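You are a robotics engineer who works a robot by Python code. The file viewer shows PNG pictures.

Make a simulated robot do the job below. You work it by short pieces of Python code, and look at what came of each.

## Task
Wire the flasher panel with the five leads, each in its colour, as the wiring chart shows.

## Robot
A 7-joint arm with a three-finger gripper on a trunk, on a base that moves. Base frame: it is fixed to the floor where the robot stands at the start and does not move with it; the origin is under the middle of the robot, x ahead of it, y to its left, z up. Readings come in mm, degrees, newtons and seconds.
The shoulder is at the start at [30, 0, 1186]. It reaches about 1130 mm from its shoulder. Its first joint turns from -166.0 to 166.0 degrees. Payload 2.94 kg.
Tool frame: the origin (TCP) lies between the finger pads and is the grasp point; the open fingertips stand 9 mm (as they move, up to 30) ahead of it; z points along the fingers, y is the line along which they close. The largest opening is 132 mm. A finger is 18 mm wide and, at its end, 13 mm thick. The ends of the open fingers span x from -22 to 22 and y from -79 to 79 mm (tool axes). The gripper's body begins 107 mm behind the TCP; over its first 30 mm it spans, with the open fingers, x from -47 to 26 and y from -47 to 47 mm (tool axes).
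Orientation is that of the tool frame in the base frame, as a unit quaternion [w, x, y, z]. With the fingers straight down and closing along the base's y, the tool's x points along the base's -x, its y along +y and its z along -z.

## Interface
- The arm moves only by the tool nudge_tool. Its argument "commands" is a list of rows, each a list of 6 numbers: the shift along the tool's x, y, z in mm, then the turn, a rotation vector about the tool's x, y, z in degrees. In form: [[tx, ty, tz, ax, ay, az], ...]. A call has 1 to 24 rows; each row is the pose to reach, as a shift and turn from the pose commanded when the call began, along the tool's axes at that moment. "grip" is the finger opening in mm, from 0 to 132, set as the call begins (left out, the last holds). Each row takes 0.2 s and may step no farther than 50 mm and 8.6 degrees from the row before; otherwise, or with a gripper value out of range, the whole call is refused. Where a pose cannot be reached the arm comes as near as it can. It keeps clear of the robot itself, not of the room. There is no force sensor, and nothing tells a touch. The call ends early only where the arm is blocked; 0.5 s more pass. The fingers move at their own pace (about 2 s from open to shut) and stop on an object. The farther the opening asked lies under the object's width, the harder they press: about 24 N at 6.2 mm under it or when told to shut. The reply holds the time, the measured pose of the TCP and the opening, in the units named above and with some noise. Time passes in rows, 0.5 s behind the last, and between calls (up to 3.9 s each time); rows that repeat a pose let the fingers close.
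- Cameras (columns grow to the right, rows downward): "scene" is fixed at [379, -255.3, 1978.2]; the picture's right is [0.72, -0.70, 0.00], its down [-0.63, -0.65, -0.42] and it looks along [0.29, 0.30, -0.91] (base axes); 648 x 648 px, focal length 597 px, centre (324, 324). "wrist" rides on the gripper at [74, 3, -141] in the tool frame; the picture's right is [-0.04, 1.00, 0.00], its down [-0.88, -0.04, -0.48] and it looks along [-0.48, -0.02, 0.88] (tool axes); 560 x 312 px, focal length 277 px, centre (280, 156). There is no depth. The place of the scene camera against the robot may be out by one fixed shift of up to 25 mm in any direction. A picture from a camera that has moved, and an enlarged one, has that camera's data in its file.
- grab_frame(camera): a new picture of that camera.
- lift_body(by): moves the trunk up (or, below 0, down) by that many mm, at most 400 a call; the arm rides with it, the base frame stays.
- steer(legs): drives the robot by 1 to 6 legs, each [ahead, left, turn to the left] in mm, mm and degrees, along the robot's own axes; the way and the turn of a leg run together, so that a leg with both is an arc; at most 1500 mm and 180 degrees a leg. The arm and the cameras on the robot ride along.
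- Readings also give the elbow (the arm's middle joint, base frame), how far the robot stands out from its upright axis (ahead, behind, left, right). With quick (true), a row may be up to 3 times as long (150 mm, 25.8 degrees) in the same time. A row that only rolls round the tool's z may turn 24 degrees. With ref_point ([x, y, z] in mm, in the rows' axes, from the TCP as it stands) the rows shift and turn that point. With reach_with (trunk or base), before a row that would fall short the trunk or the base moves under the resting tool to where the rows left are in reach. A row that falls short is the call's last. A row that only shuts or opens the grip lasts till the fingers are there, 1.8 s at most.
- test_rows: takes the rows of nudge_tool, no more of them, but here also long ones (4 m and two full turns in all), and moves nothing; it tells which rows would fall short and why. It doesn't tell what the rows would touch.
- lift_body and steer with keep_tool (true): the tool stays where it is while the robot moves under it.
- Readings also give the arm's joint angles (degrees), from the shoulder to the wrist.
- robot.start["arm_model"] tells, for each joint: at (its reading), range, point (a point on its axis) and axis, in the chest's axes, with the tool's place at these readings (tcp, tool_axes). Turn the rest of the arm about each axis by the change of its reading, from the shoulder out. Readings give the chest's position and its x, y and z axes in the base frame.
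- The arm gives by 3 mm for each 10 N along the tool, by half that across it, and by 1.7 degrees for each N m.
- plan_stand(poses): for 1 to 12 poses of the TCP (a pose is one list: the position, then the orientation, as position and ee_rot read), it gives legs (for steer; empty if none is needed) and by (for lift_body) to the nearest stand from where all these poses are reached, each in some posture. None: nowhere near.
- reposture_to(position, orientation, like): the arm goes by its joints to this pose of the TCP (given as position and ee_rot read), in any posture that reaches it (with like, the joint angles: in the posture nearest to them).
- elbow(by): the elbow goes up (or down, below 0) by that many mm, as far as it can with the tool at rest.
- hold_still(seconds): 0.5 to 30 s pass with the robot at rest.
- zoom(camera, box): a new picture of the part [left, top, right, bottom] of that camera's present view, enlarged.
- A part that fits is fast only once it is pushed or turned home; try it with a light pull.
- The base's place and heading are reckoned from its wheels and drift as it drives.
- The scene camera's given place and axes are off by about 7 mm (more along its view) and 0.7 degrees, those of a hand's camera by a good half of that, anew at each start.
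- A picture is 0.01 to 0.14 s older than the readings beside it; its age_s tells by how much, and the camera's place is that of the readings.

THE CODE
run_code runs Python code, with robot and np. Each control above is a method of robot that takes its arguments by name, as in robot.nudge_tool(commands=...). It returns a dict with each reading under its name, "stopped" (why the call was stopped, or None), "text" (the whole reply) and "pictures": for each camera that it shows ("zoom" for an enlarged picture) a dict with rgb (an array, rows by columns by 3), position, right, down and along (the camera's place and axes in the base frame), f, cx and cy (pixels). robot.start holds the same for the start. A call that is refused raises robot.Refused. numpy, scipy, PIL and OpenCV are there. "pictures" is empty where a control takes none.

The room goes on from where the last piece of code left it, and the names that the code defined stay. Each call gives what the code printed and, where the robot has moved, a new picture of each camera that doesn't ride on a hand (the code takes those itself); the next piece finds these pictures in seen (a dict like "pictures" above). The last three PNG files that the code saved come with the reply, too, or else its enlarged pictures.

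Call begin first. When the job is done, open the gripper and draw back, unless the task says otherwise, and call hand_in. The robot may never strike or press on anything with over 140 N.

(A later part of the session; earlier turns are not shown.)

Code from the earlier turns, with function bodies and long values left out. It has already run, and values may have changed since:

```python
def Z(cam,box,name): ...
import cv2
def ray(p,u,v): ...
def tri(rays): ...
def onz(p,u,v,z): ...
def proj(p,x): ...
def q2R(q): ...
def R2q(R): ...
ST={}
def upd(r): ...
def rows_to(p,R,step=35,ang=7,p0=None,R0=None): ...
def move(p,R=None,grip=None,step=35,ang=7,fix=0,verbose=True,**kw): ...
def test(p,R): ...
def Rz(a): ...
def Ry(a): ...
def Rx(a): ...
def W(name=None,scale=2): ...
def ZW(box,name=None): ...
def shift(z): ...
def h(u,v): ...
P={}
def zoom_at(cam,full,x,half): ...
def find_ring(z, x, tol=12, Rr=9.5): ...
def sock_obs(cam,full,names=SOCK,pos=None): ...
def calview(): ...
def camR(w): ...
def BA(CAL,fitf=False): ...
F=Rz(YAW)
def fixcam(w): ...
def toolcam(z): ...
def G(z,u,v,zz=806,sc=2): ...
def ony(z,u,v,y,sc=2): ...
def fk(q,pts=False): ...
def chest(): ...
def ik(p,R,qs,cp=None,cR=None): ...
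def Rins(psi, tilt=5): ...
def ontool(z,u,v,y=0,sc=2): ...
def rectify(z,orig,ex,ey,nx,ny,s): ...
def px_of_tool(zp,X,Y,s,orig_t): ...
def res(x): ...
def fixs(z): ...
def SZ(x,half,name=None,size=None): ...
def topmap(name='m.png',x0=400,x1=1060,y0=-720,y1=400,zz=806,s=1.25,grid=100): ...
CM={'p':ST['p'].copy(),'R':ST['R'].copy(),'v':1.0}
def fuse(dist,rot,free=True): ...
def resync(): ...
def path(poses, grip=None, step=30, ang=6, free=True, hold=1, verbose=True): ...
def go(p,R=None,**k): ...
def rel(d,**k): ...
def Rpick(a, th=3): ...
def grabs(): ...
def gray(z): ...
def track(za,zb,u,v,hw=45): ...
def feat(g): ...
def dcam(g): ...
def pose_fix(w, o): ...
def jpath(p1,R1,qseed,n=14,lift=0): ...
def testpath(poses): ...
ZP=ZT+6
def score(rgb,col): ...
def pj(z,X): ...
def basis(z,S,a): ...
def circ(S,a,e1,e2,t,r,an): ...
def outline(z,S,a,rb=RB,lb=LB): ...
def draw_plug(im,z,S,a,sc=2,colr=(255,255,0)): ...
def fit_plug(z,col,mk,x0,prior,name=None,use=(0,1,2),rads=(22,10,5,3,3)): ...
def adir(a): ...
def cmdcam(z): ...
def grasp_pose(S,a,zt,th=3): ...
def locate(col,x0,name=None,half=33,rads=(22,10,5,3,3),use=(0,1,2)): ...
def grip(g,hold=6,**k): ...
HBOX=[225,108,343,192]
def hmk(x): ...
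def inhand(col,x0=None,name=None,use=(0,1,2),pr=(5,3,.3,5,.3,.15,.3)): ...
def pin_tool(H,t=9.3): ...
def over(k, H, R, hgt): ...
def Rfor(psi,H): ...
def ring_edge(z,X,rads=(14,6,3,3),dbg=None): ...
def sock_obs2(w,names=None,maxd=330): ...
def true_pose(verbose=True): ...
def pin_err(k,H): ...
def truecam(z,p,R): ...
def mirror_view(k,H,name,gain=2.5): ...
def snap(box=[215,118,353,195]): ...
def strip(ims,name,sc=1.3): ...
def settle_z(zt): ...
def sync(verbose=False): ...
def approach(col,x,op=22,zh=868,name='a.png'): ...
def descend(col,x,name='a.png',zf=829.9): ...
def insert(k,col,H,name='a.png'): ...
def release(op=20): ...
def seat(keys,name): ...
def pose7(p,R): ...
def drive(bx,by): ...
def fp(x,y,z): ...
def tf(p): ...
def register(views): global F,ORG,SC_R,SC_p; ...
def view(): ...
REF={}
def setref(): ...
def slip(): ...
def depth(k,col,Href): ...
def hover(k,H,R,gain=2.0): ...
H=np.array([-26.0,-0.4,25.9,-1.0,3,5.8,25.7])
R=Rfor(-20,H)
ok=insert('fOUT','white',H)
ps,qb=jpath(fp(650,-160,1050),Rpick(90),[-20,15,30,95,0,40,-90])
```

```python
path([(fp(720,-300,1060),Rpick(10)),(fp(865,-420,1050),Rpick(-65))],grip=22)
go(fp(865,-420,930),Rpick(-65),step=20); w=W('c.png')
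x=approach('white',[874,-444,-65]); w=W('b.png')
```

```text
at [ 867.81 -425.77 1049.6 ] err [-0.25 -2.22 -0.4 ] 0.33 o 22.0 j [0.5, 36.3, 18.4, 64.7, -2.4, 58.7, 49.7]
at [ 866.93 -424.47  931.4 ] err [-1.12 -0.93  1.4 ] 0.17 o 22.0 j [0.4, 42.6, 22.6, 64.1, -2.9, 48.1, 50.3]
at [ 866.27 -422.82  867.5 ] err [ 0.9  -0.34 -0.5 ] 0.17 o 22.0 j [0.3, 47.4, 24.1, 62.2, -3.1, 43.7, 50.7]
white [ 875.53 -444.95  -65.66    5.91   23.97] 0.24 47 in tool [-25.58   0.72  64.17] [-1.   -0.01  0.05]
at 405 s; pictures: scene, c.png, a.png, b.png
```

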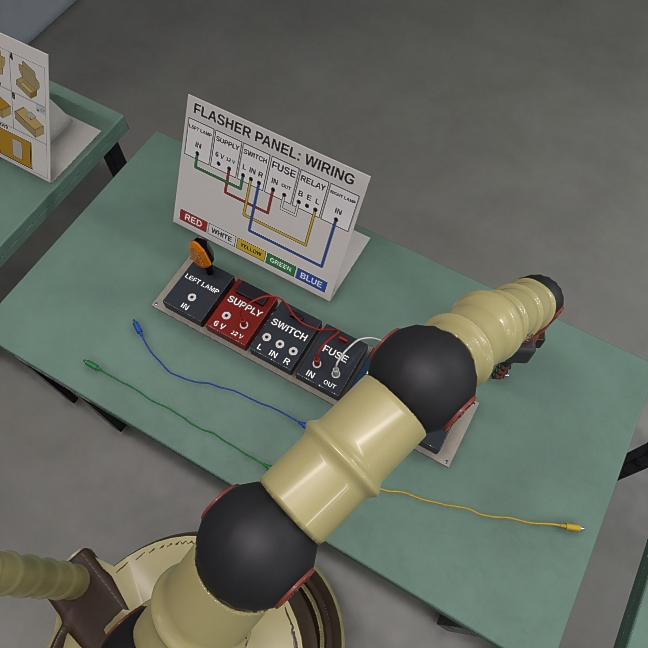

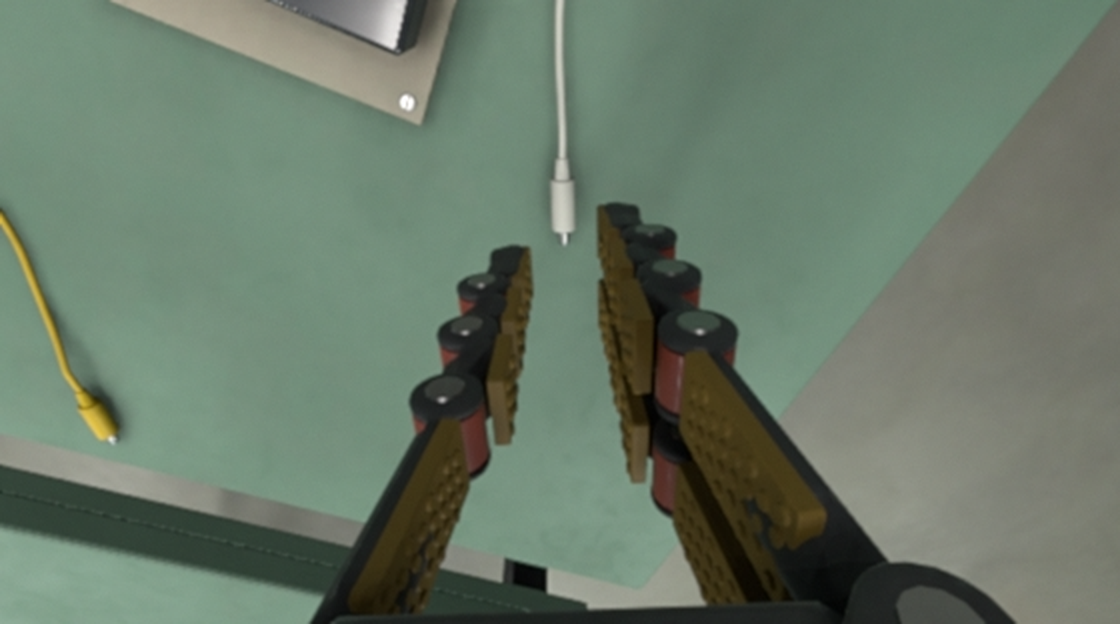

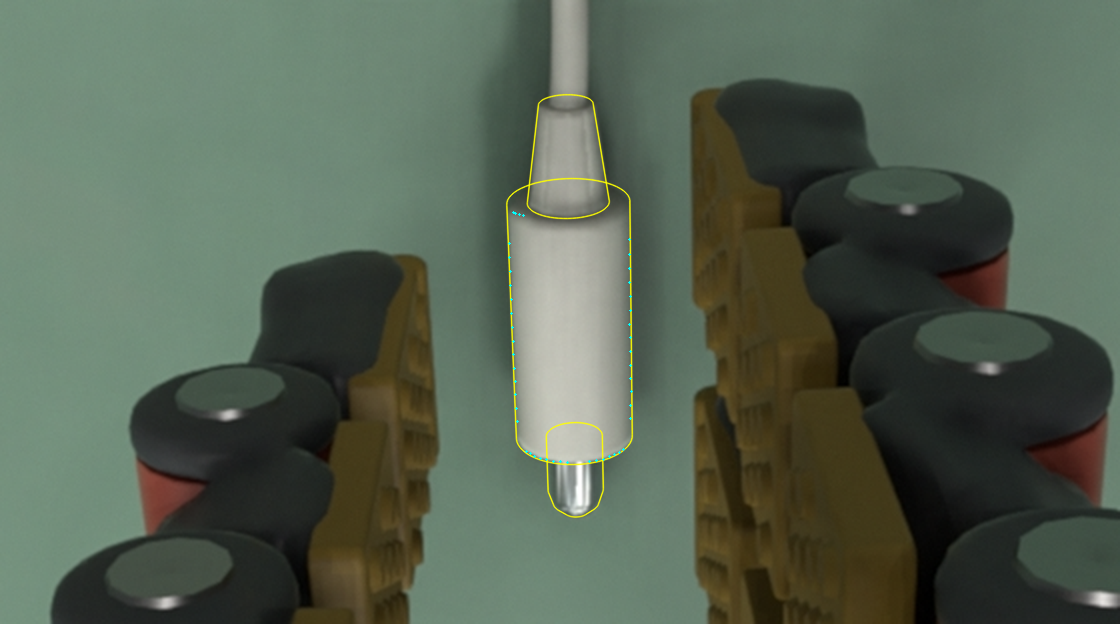

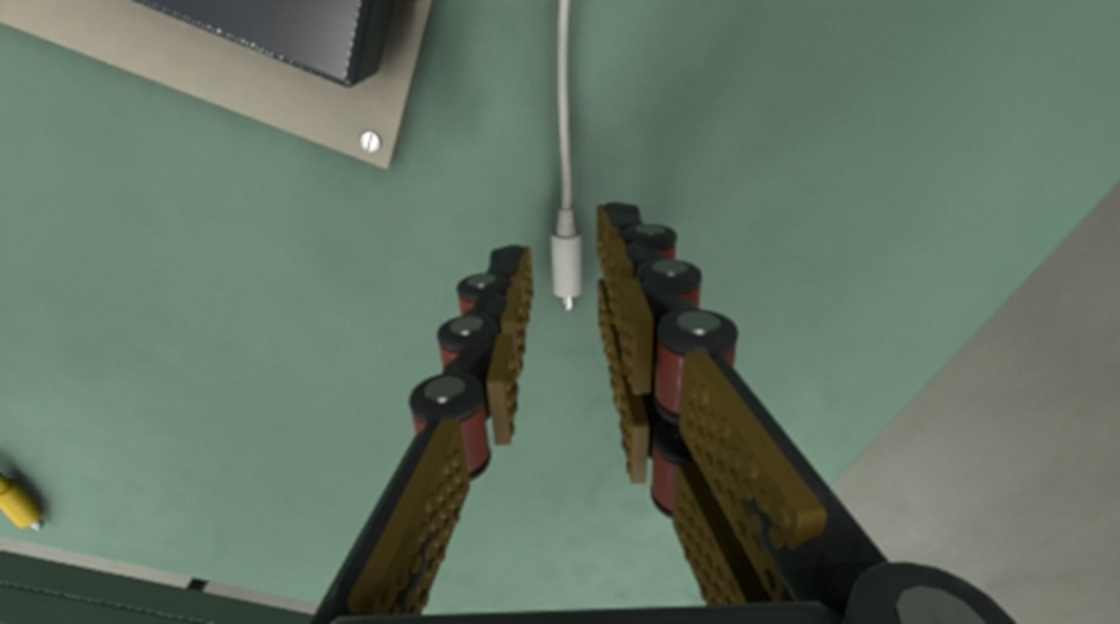

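```python
XS=-26.8
x=descend('white',x,zf=829.6); print(ST['p'][2])
grip(6); rel([0,0,12],step=6,free=False); H0=inhand('white',np.array([-26.8,-0.4,25.9,-1,3,5.9,25.7]),'a.png',pr=(5,.3,.3,.5,.3,.15,.3))
path([(fp(885,-390,880),Rpick(-80)),(fp(890,-300,950),Rpick(-90)),(fp(860,-220,1020),Rpick(-90))],step=14)
w=W('b.png')
go(fp(740,-215,1040),Rpick(-90),step=14); w=W('c.png')
```

```text
white [ 875.49 -444.62  -65.81    5.91   25.53] 0.22 45 in tool [-25.29  -0.1   41.46] [-1.   -0.    0.05]
white [ 875.7  -445.62  -65.98    5.9    25.73] 0.25 41 in tool [-27.08  -0.48  30.21] [-1.   -0.    0.05]
sync None [ 867.29 -423.45  829.6 ]
white [ 875.51 -445.07  -65.78    5.8    25.57] 0.39 44 in tool [-26.25   0.05  25.91] [-1.    0.    0.05]
829.1
at [ 866.42 -423.39  830.1 ] err [-0.88  0.06  0.5 ] 0.07 o 12.0 j [0.2, 51.0, 24.6, 60.3, -3.5, 41.9, 52.2]
at [ 867.17 -423.29  841.1 ] err [-0.12  0.15 -0.5 ] 0.15 o 12.0 j [0.2, 49.9, 24.4, 60.8, -3.4, 42.5, 52.1]
in hand [-25.76  -0.41  25.88  -1.59   2.94   5.87  25.89] 0.3 42
at [ 864.52 -223.19 1019.3 ] err [ 1.46  0.35 -0.7 ] 0.29 o 12.0 j [-15.8, 33.0, 22.2, 69.6, -3.5, 55.1, 91.8]
at [ 742.28 -216.49 1040.7 ] err [-0.78  2.06  0.7 ] 0.29 o 12.0 j [-16.2, 14.8, 28.8, 89.5, -3.9, 47.0, 92.9]
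at 419 s; pictures: scene, a.png, b.png, c.png
```

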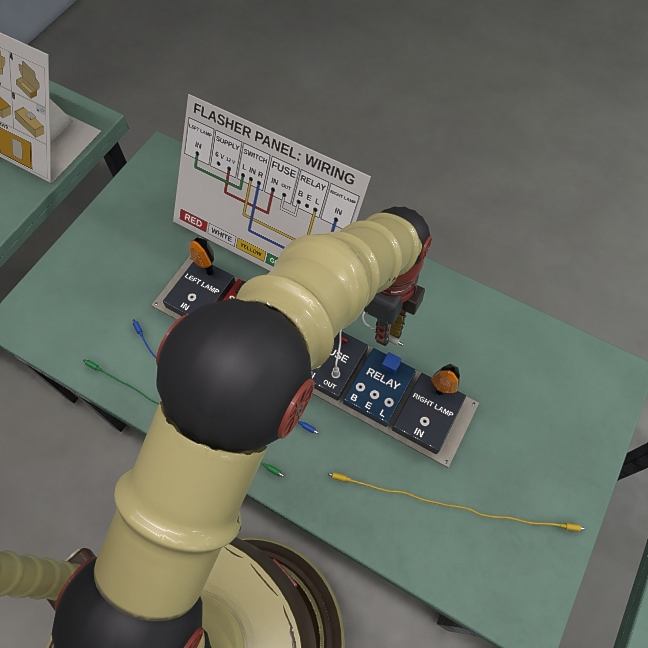

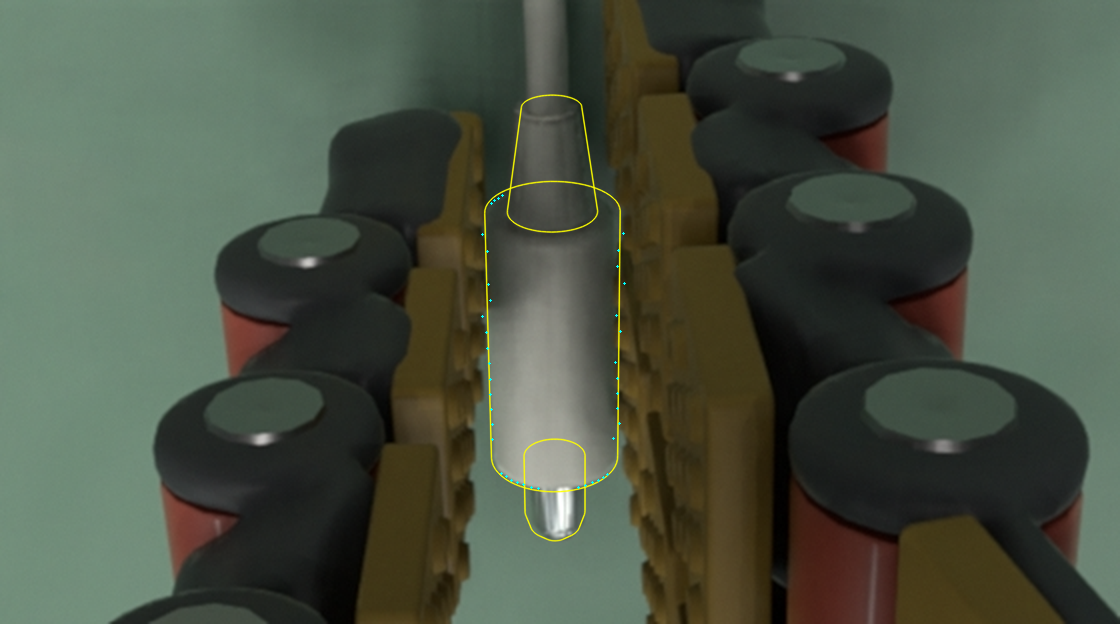

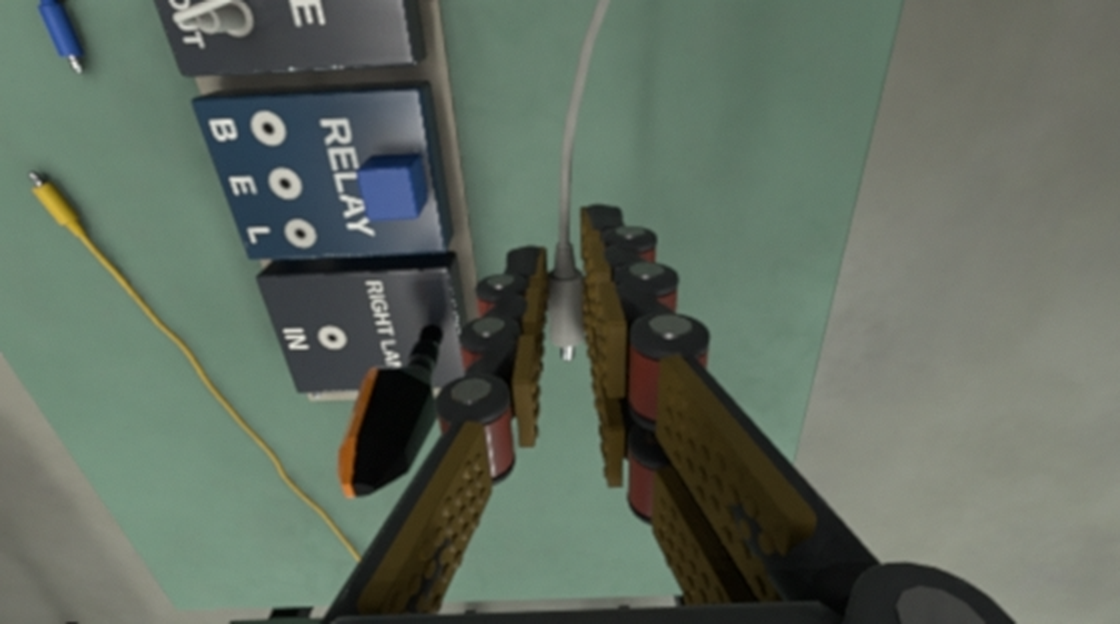

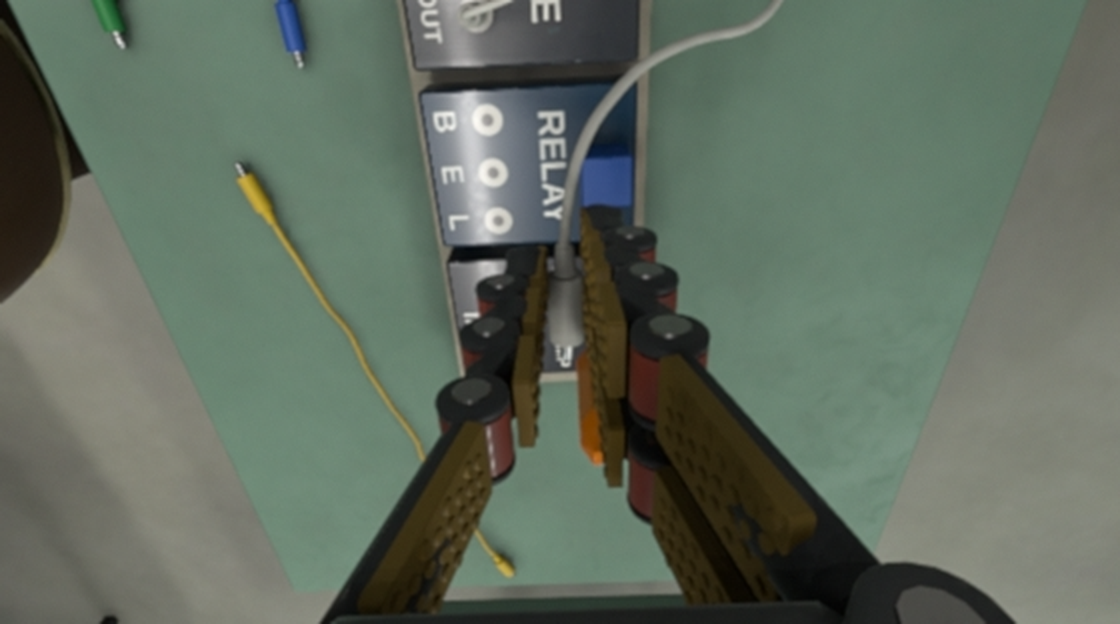

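```python
def lampdist(p,R):
    pts=[p+R@np.array(v,float) for v in [(-22,0,29),(-25,0,-50),(-47,20,-125),(-47,-20,-125),(-47,20,-155),(-47,-20,-155),(-27,40,-110),(-27,-40,-110),(-30,35,-200),(-30,-35,-200),(-50,0,-268),(0,50,-268),(0,-50,-268)]]
    d=[]
    for L in (-344,206):
        for q in map(tf,pts): d.append(np.hypot(np.hypot(q[0]-760,q[1]-L),max(0,q[2]-950))-32)
    return round(min(d))
go(fp(700,-215,1045),Rpick(-90),step=14)
R=Rins(25,3); p=P['relB']+[0,0,180]-R[:,2]*26
ps,qb=jpath(p,R,[10,30,50,105,125,90,0],lift=10); print(qb,testpath(ps+[(p-[0,0,155],R)]),[lampdist(*a) for a in ps])
if min(lampdist(*a) for a in ps)>30:
    path(ps,step=20,ang=4); w=W('b.png'); z=SZ(fp(760,-200,880),100,'c.png',900)
```

```text
at [ 703.35 -218.98 1045.3 ] err [ 0.3  -0.44  0.3 ] 0.54 o 12.0 j [-16.2, 9.0, 30.6, 95.8, -4.5, 44.0, 93.4]
[  9.08  46.71  15.   136.1  129.05  98.48 -13.7 ] every row is in reach [111, 117, 124, 124, 105, 86, 72, 64, 66, 75, 91, 110, 131, 130]
at [ 672.97 -217.49 1016.7 ] err [-1.14 -1.01  0.49] 0.21 o 12.0 j [9.1, 18.0, 56.3, 112.5, 129.9, 91.5, -5.2]
at 431 s; pictures: scene, b.png, c.png
```

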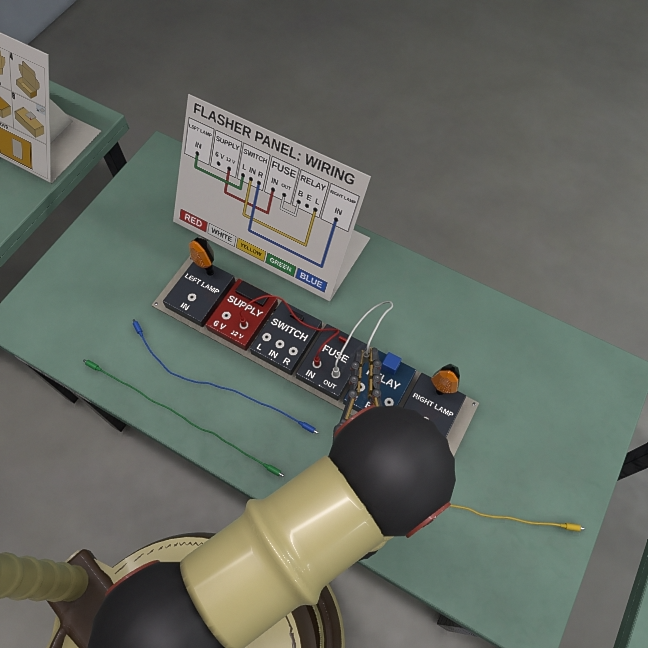

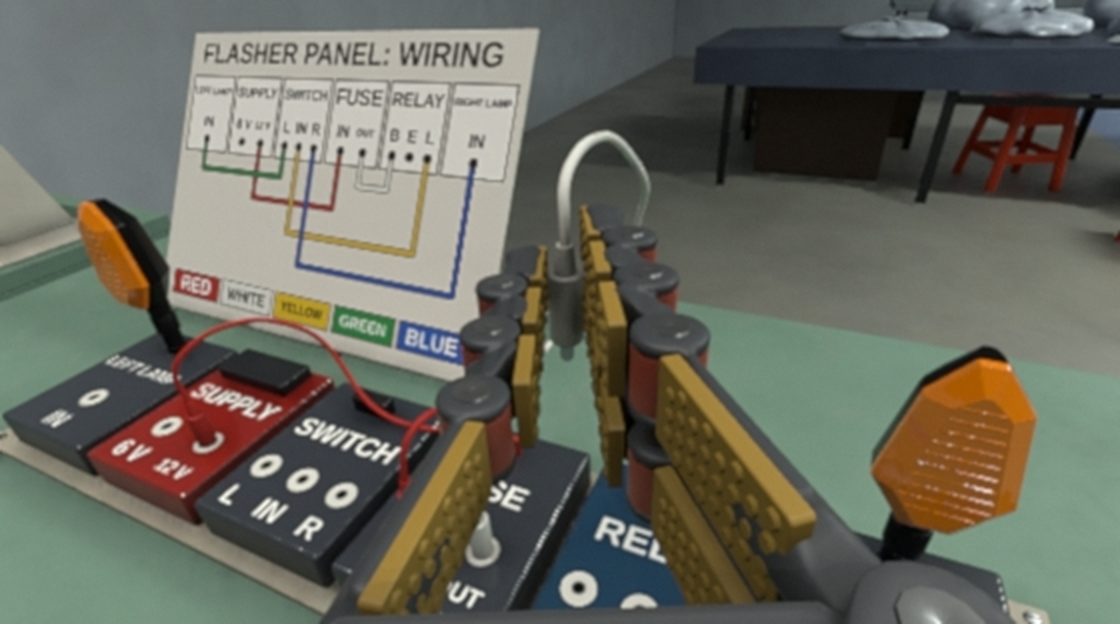

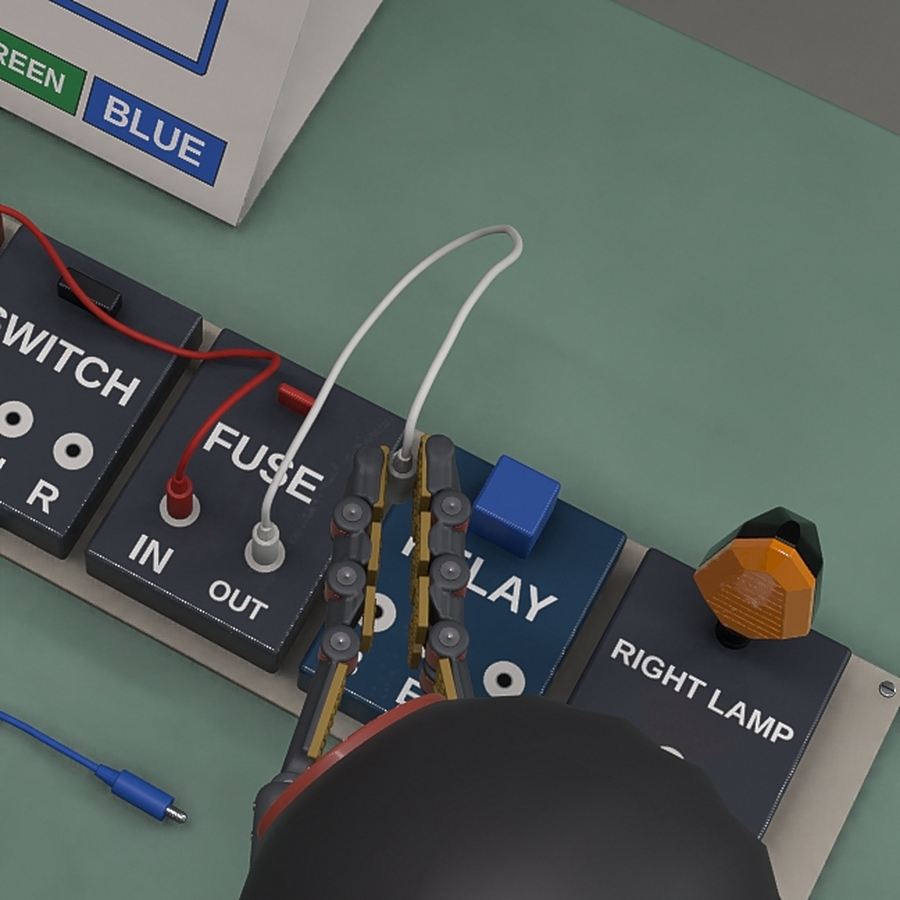

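```python
H=np.array([-25.9,-0.4,26.1,-1.0,3,5.8,25.7]); R=Rfor(25,H)
go(over('relB',H,R,40),R,step=14); w=W('c.png')
hover('relB',H,R)
```

```text
at [ 673.71 -216.03  911.8 ] err [-1.52 -0.15  0.42] 0.4 o 12.0 j [8.7, 33.3, 61.4, 98.3, 130.0, 95.2, -11.1]
at [ 676.21 -216.03  877.3 ] err [ 0.98 -0.15 -0.08] 0.16 o 12.0 j [8.6, 39.2, 62.2, 92.9, 129.9, 96.4, -11.9]
{'RL': 59, 'relL': 36, 'relB': 54, 'fOUT': 45, 'fIN': 55, 'sR': 72, 'sIN': 72, 'sL': 72, '12V': 56, '6V': 72} cost 2.9 fix [-0.7  -0.18 -1.23 -0.1   0.    0.01] true-cmd [-0.71 -0.51 -1.91]
pin - socket [-0.37 -0.53  4.08] axis [ -0.     0.09 -57.3 ]
{'RL': 64, 'relL': 37, 'relB': 52, 'fOUT': 42, 'fIN': 55, 'sR': 72, 'sIN': 72, 'sL': 72, '12V': 56, '6V': 72} cost 1.3 fix [-0.54 -0.04 -0.38  0.    0.01  0.01] true-cmd [-0.43  0.04 -1.02]
pin - socket [0.25 0.52 3.56] axis [ -0.05   0.06 -57.3 ]
{'RL': 65, 'relL': 37, 'relB': 52, 'fOUT': 42, 'fIN': 55, 'sR': 72, 'sIN': 72, 'sL': 72, '12V': 56, '6V': 72} cost 1.4 fix [-0.54 -0.04 -0.38  0.    0.01  0.01] true-cmd [-0.44  0.04 -1.02]
at 436 s; pictures: scene, c.png, a.png, b.png
```

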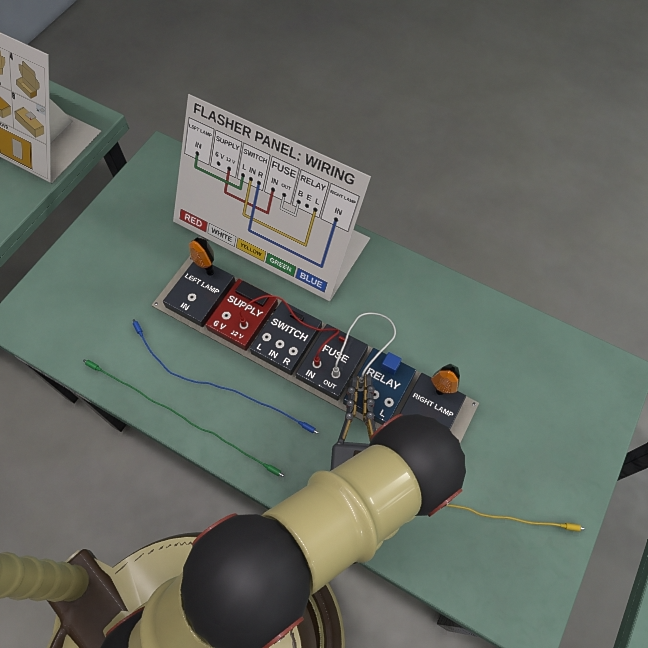

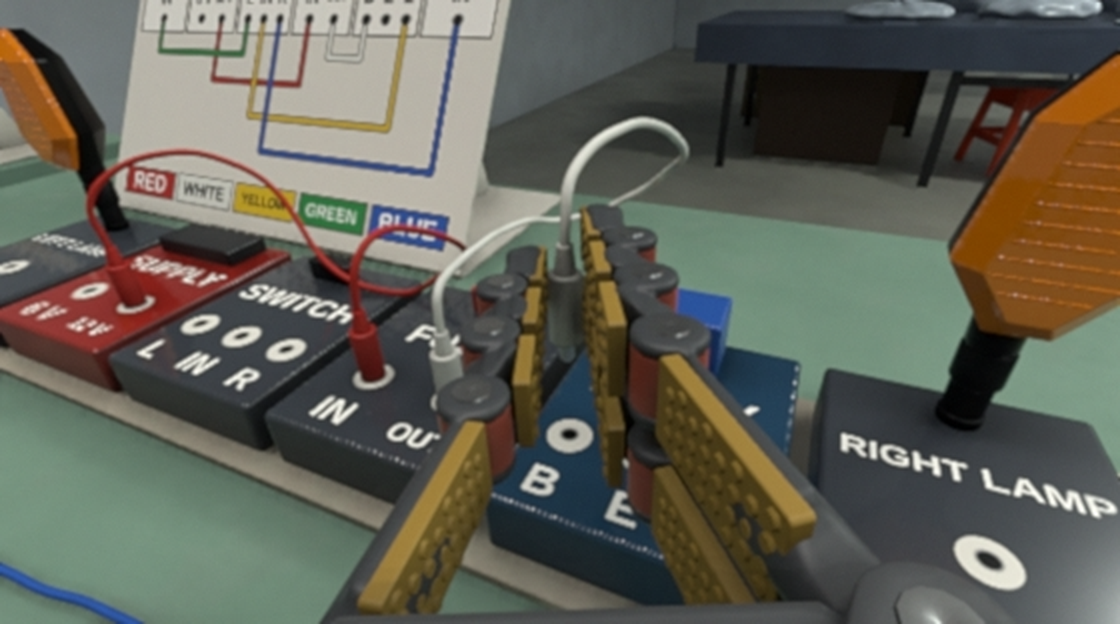

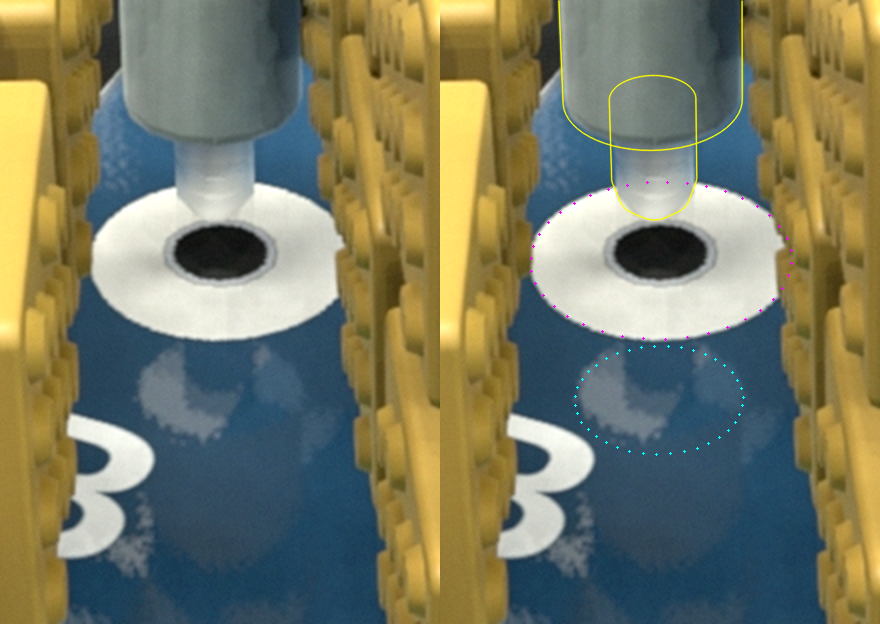

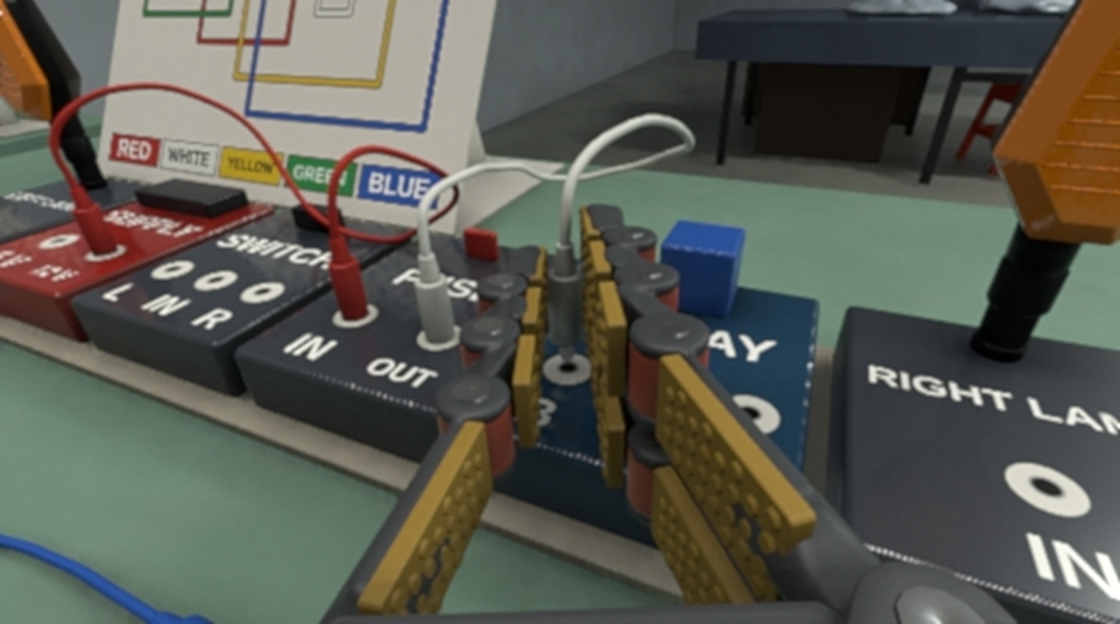

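```python
H[2]=26.4
ok=insert('relB','white',H); print(ok)
if ok:
    release(19); seat(['relB','fOUT'],'b.png'); w=W('c.png')
```

```text
{'RL': 64, 'relL': 38, 'relB': 52, 'fOUT': 42, 'fIN': 55, 'sR': 72, 'sIN': 72, 'sL': 72, '12V': 56, '6V': 72} cost 1.2 fix [-0.54 -0.04 -0.38  0.    0.01  0.01] true-cmd [-0.44  0.04 -1.02]
pin - socket [0.52 0.64 3.55] axis [ -0.05   0.06 -57.3 ]
{'RL': 60, 'relL': 42, 'relB': 53, 'fOUT': 49, 'fIN': 55, 'sR': 72, 'sIN': 72, 'sL': 72, '12V': 56, '6V': 72} cost 2.5 fix [-0.44 -0.26 -0.56  0.07  0.03 -0.08] true-cmd [-0.67 -0.1  -0.98]
pin - socket [-0.14 -0.    0.84] axis [ -0.06   0.06 -57.3 ]
shoulder-socket [0.03 0.1  7.47] lag [-0.08  0.12  0.71] slip [0. 0. 1.] o 12.0 10
shoulder-socket [0.02 0.01 6.01] lag [-0.1  -0.12  1.69] slip [0. 0. 1.] o 12.0 10
shoulder-socket [-0.04  0.01  4.74] lag [-0.33 -0.1   2.78] slip [0. 0. 1.] o 12.0 10
shoulder-socket [-0.02 -0.11  1.33] lag [-0.18 -0.28  1.96] slip [0. 0. 1.] o 12.0 9
shoulder-socket [-0.02 -0.06  0.03] lag [-0.22 -0.15  2.15] slip [0.   0.   0.99] o 12.0 9
shoulder-socket [-0.02 -0.11 -0.  ] lag [-0.28 -0.32  3.52] slip [0. 0. 1.] o 12.0 9
pull
shoulder-socket [-0.02 -0.03  0.02] lag [ 0.03  0.1  -1.19] slip [0.   0.   0.99] o 12.0 9
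shoulder-socket [ 0.15 -0.04 -0.08] lag [-0.13 -0.23  3.44] slip [0.   0.   0.99] o 12.0 9
shoulder-socket [ 0.09 -0.07 -0.05] lag [-0.03 -0.14  0.51] slip [0.   0.   0.99] o 12.0 9
True
at [ 675.38 -216.    861.3 ] err [ 0.46  0.01 -0.09] 0.22 o 18.6 j [8.9, 41.5, 62.5, 90.6, 129.5, 96.7, -12.4]
at [ 625.31 -239.42  900.6 ] err [ 0.21 -0.3   0.33] 0.07 o 18.6 j [18.1, 34.5, 64.3, 98.5, 120.4, 96.0, -16.0]
{'RL': 72, 'relB': 54, 'fIN': 55, 'sR': 72} cost 0.8 fix [-0.96 -0.39  0.09  0.02  0.02 -0.05] true-cmd [-1.31 -0.49 -0.72]
at 450 s; pictures: scene, a.png, b.png, c.png
```

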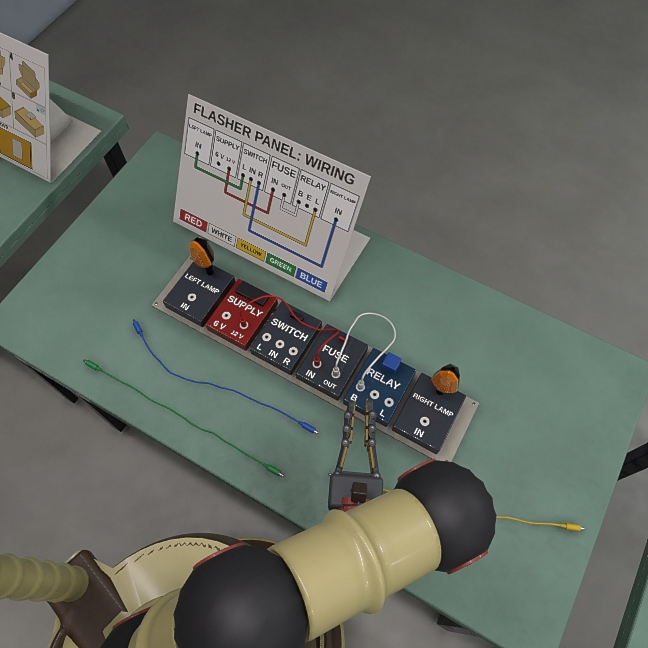

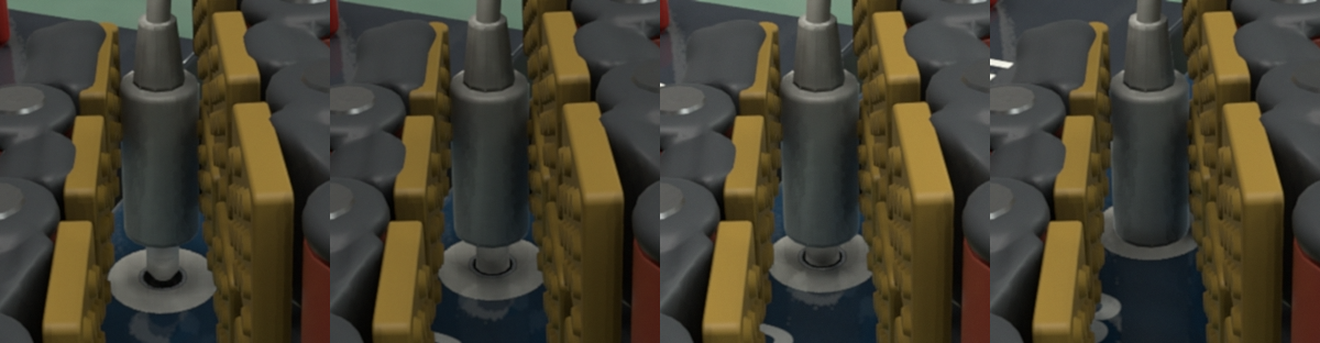

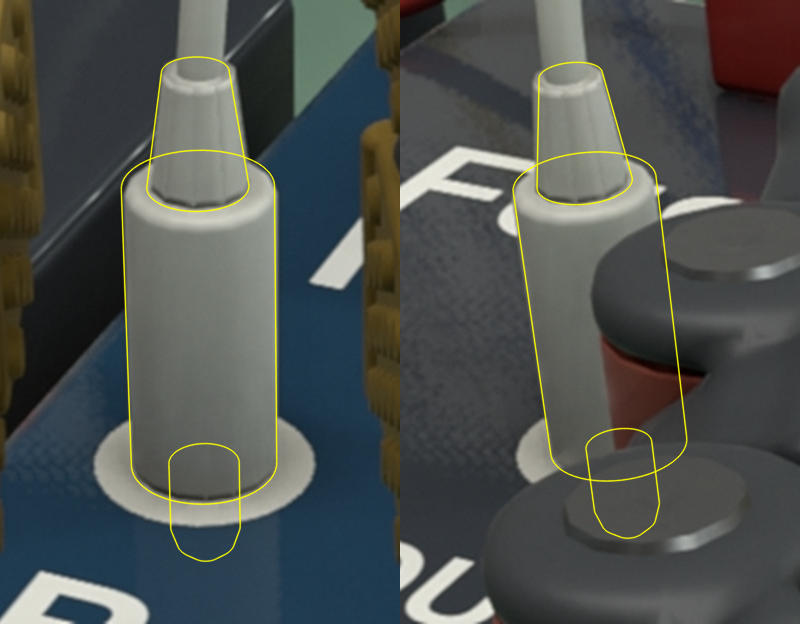

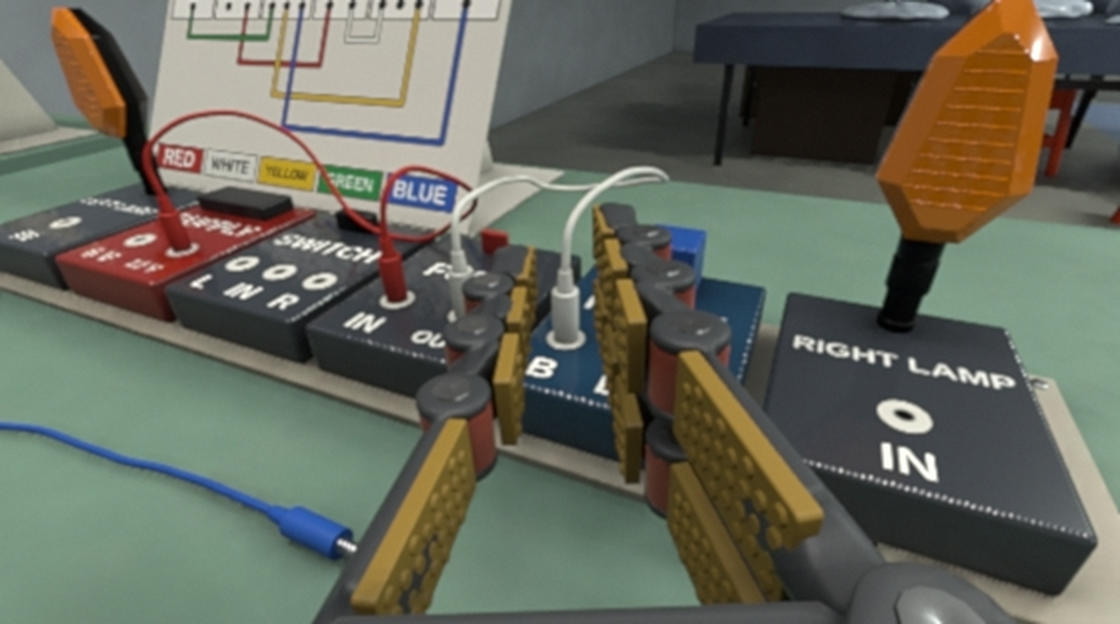

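```python
rel([0,0,110])
ps,qb=jpath(fp(600,-230,1020),Rpick(-90),[-10,10,30,100,0,35,85]); print([lampdist(*a) for a in ps]); path(ps)
path([(fp(570,-250,1000),Rpick(0)),(fp(530,-260,960),Rpick(100))],grip=22)
x=approach('yellow',[521,-237,101]); x=descend('yellow',x); w=W('b.png')
```

```text
at [ 626.69 -239.71 1009.9 ] err [ 1.52 -0.49 -0.48] 0.17 o 18.6 j [17.9, 17.4, 58.7, 114.4, 121.0, 92.5, -10.1]
[145, 153, 147, 133, 121, 113, 109, 111, 119, 132, 148, 163, 160, 157]
at [ 604.21 -233.21 1018.7 ] err [ 1.15  0.33 -1.3 ] 0.23 o 18.6 j [-14.3, 0.9, 32.2, 111.6, -5.1, 34.9, 92.3]
at [ 534.24 -262.44  959.  ] err [ 1.18  1.11 -1.  ] 0.26 o 21.9 j [-5.2, -1.8, 40.3, 116.9, 6.5, 25.9, -117.1]
at [ 528.77 -268.77  867.5 ] err [-0.66 -0.58 -0.5 ] 0.21 o 21.9 j [-4.2, 6.9, 48.3, 111.5, 10.8, 14.5, -123.6]
yellow [ 521.49 -236.16  104.18    5.88   25.71] 0.22 53 in tool [-27.1   -2.23  63.98] [-1.    0.05  0.05]
yellow [ 521.51 -236.48  104.5     5.87   25.66] 0.21 53 in tool [-25.74   1.23  41.48] [-1.    0.01  0.05]
yellow [ 521.89 -236.57  104.29    5.86   25.72] 0.23 53 in tool [-26.56  -0.55  29.91] [-1.   -0.    0.05]
sync [-0.05  0.14  0.72] [ 531.88 -267.25  830.62]
yellow [ 521.88 -236.44  104.44    5.85   25.72] 0.24 53 in tool [-26.78   0.03  26.95] [-1.    0.    0.05]
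at 472 s; pictures: scene, a.png, b.png
```

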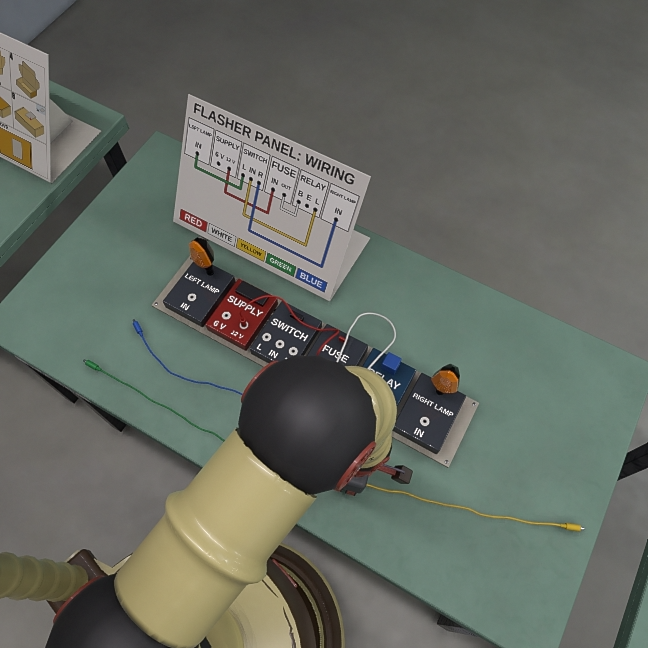

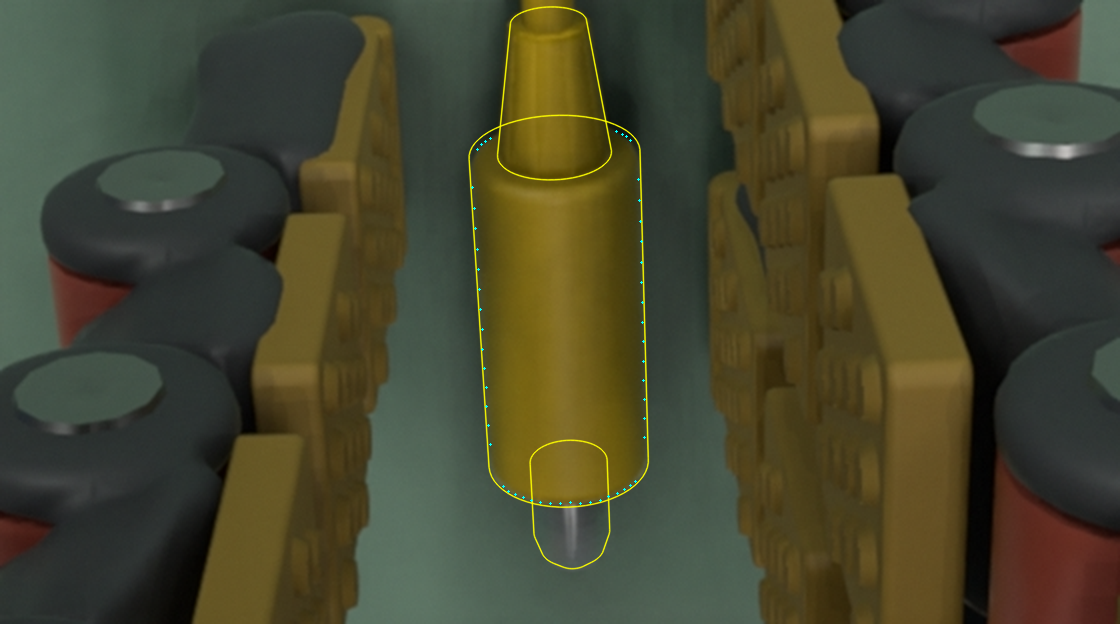

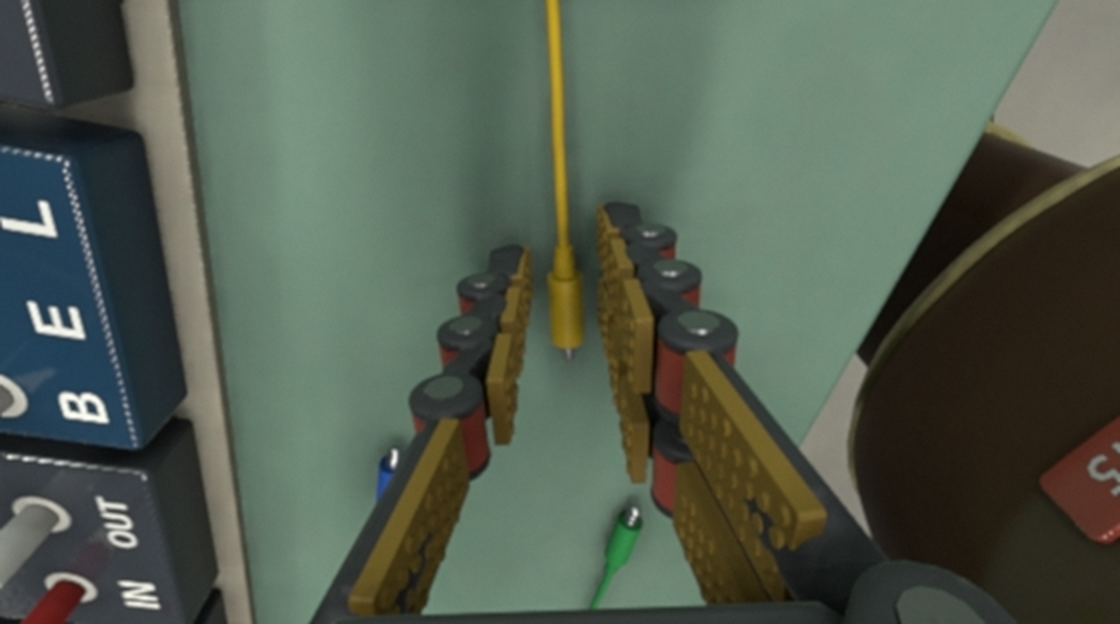

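```python
def take(col,x,dz=0):
    if dz: rel([0,0,dz],hold=3,free=False,verbose=False)
    d=sync(); zin=(CM['R'].T@(fp(x[0],x[1],ZP)-CM['p']))[2]; print('zin',zin,d)
    grip(6); rel([0,0,12],step=6,free=False,verbose=False)
    return inhand(col,np.array([-26.8,-0.4,max(zin,26.0),-1,3,5.8,25.7]),'a.png',pr=(5,.3,.05,.5,.05,.15,.3))
H0=take('yellow',x,-0.8)
path([(fp(560,-250,900),Rpick(104)),(fp(610,-150,980),Rpick(100))],step=16)
R=Rins(-15,3); p=P['sIN']+[0,0,125]-R[:,2]*26-F[:,0]*20
ps,qb=jpath(p,R,[-50,40,50,100,-125,90,0],lift=10); print(qb,testpath(ps+[(p-[0,0,100]+F[:,0]*20,R)]),[lampdist(*a) for a in ps])
path(ps,step=20,ang=4); w=W('b.png'); z=SZ(fp(660,-150,860),140,'c.png',900)
```

```text
zin 25.818804683952703 [ 0.44  0.12 -0.32]
at [ 533.05 -266.57  829.4 ] err [ 0.71  0.69 -0.11] 0.18 o 12.2 j [-4.7, 10.5, 52.3, 107.0, 14.6, 11.4, -129.9]
in hand [-26.31  -0.74  26.    -2.16   3.     5.46  26.19] 0.39 53
at [ 614.01 -153.92  980.3 ] err [ 0.95 -0.37  0.3 ] 0.3 o 12.2 j [-21.1, 3.7, 37.1, 106.9, 5.4, 32.5, -100.0]
[ -65.34   53.98   15.    124.87 -115.83   93.09   12.59] every row is in reach [241, 246, 250, 225, 190, 159, 141, 134, 150, 173, 182, 195, 208, 204]
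at [652.37 -10.01 960.8 ] err [-0.23  0.95 -0.29] 0.29 o 12.2 j [-65.5, 28.0, 56.1, 100.0, -116.1, 88.7, 4.0]
at 490 s; pictures: scene, a.png, b.png, c.png
```

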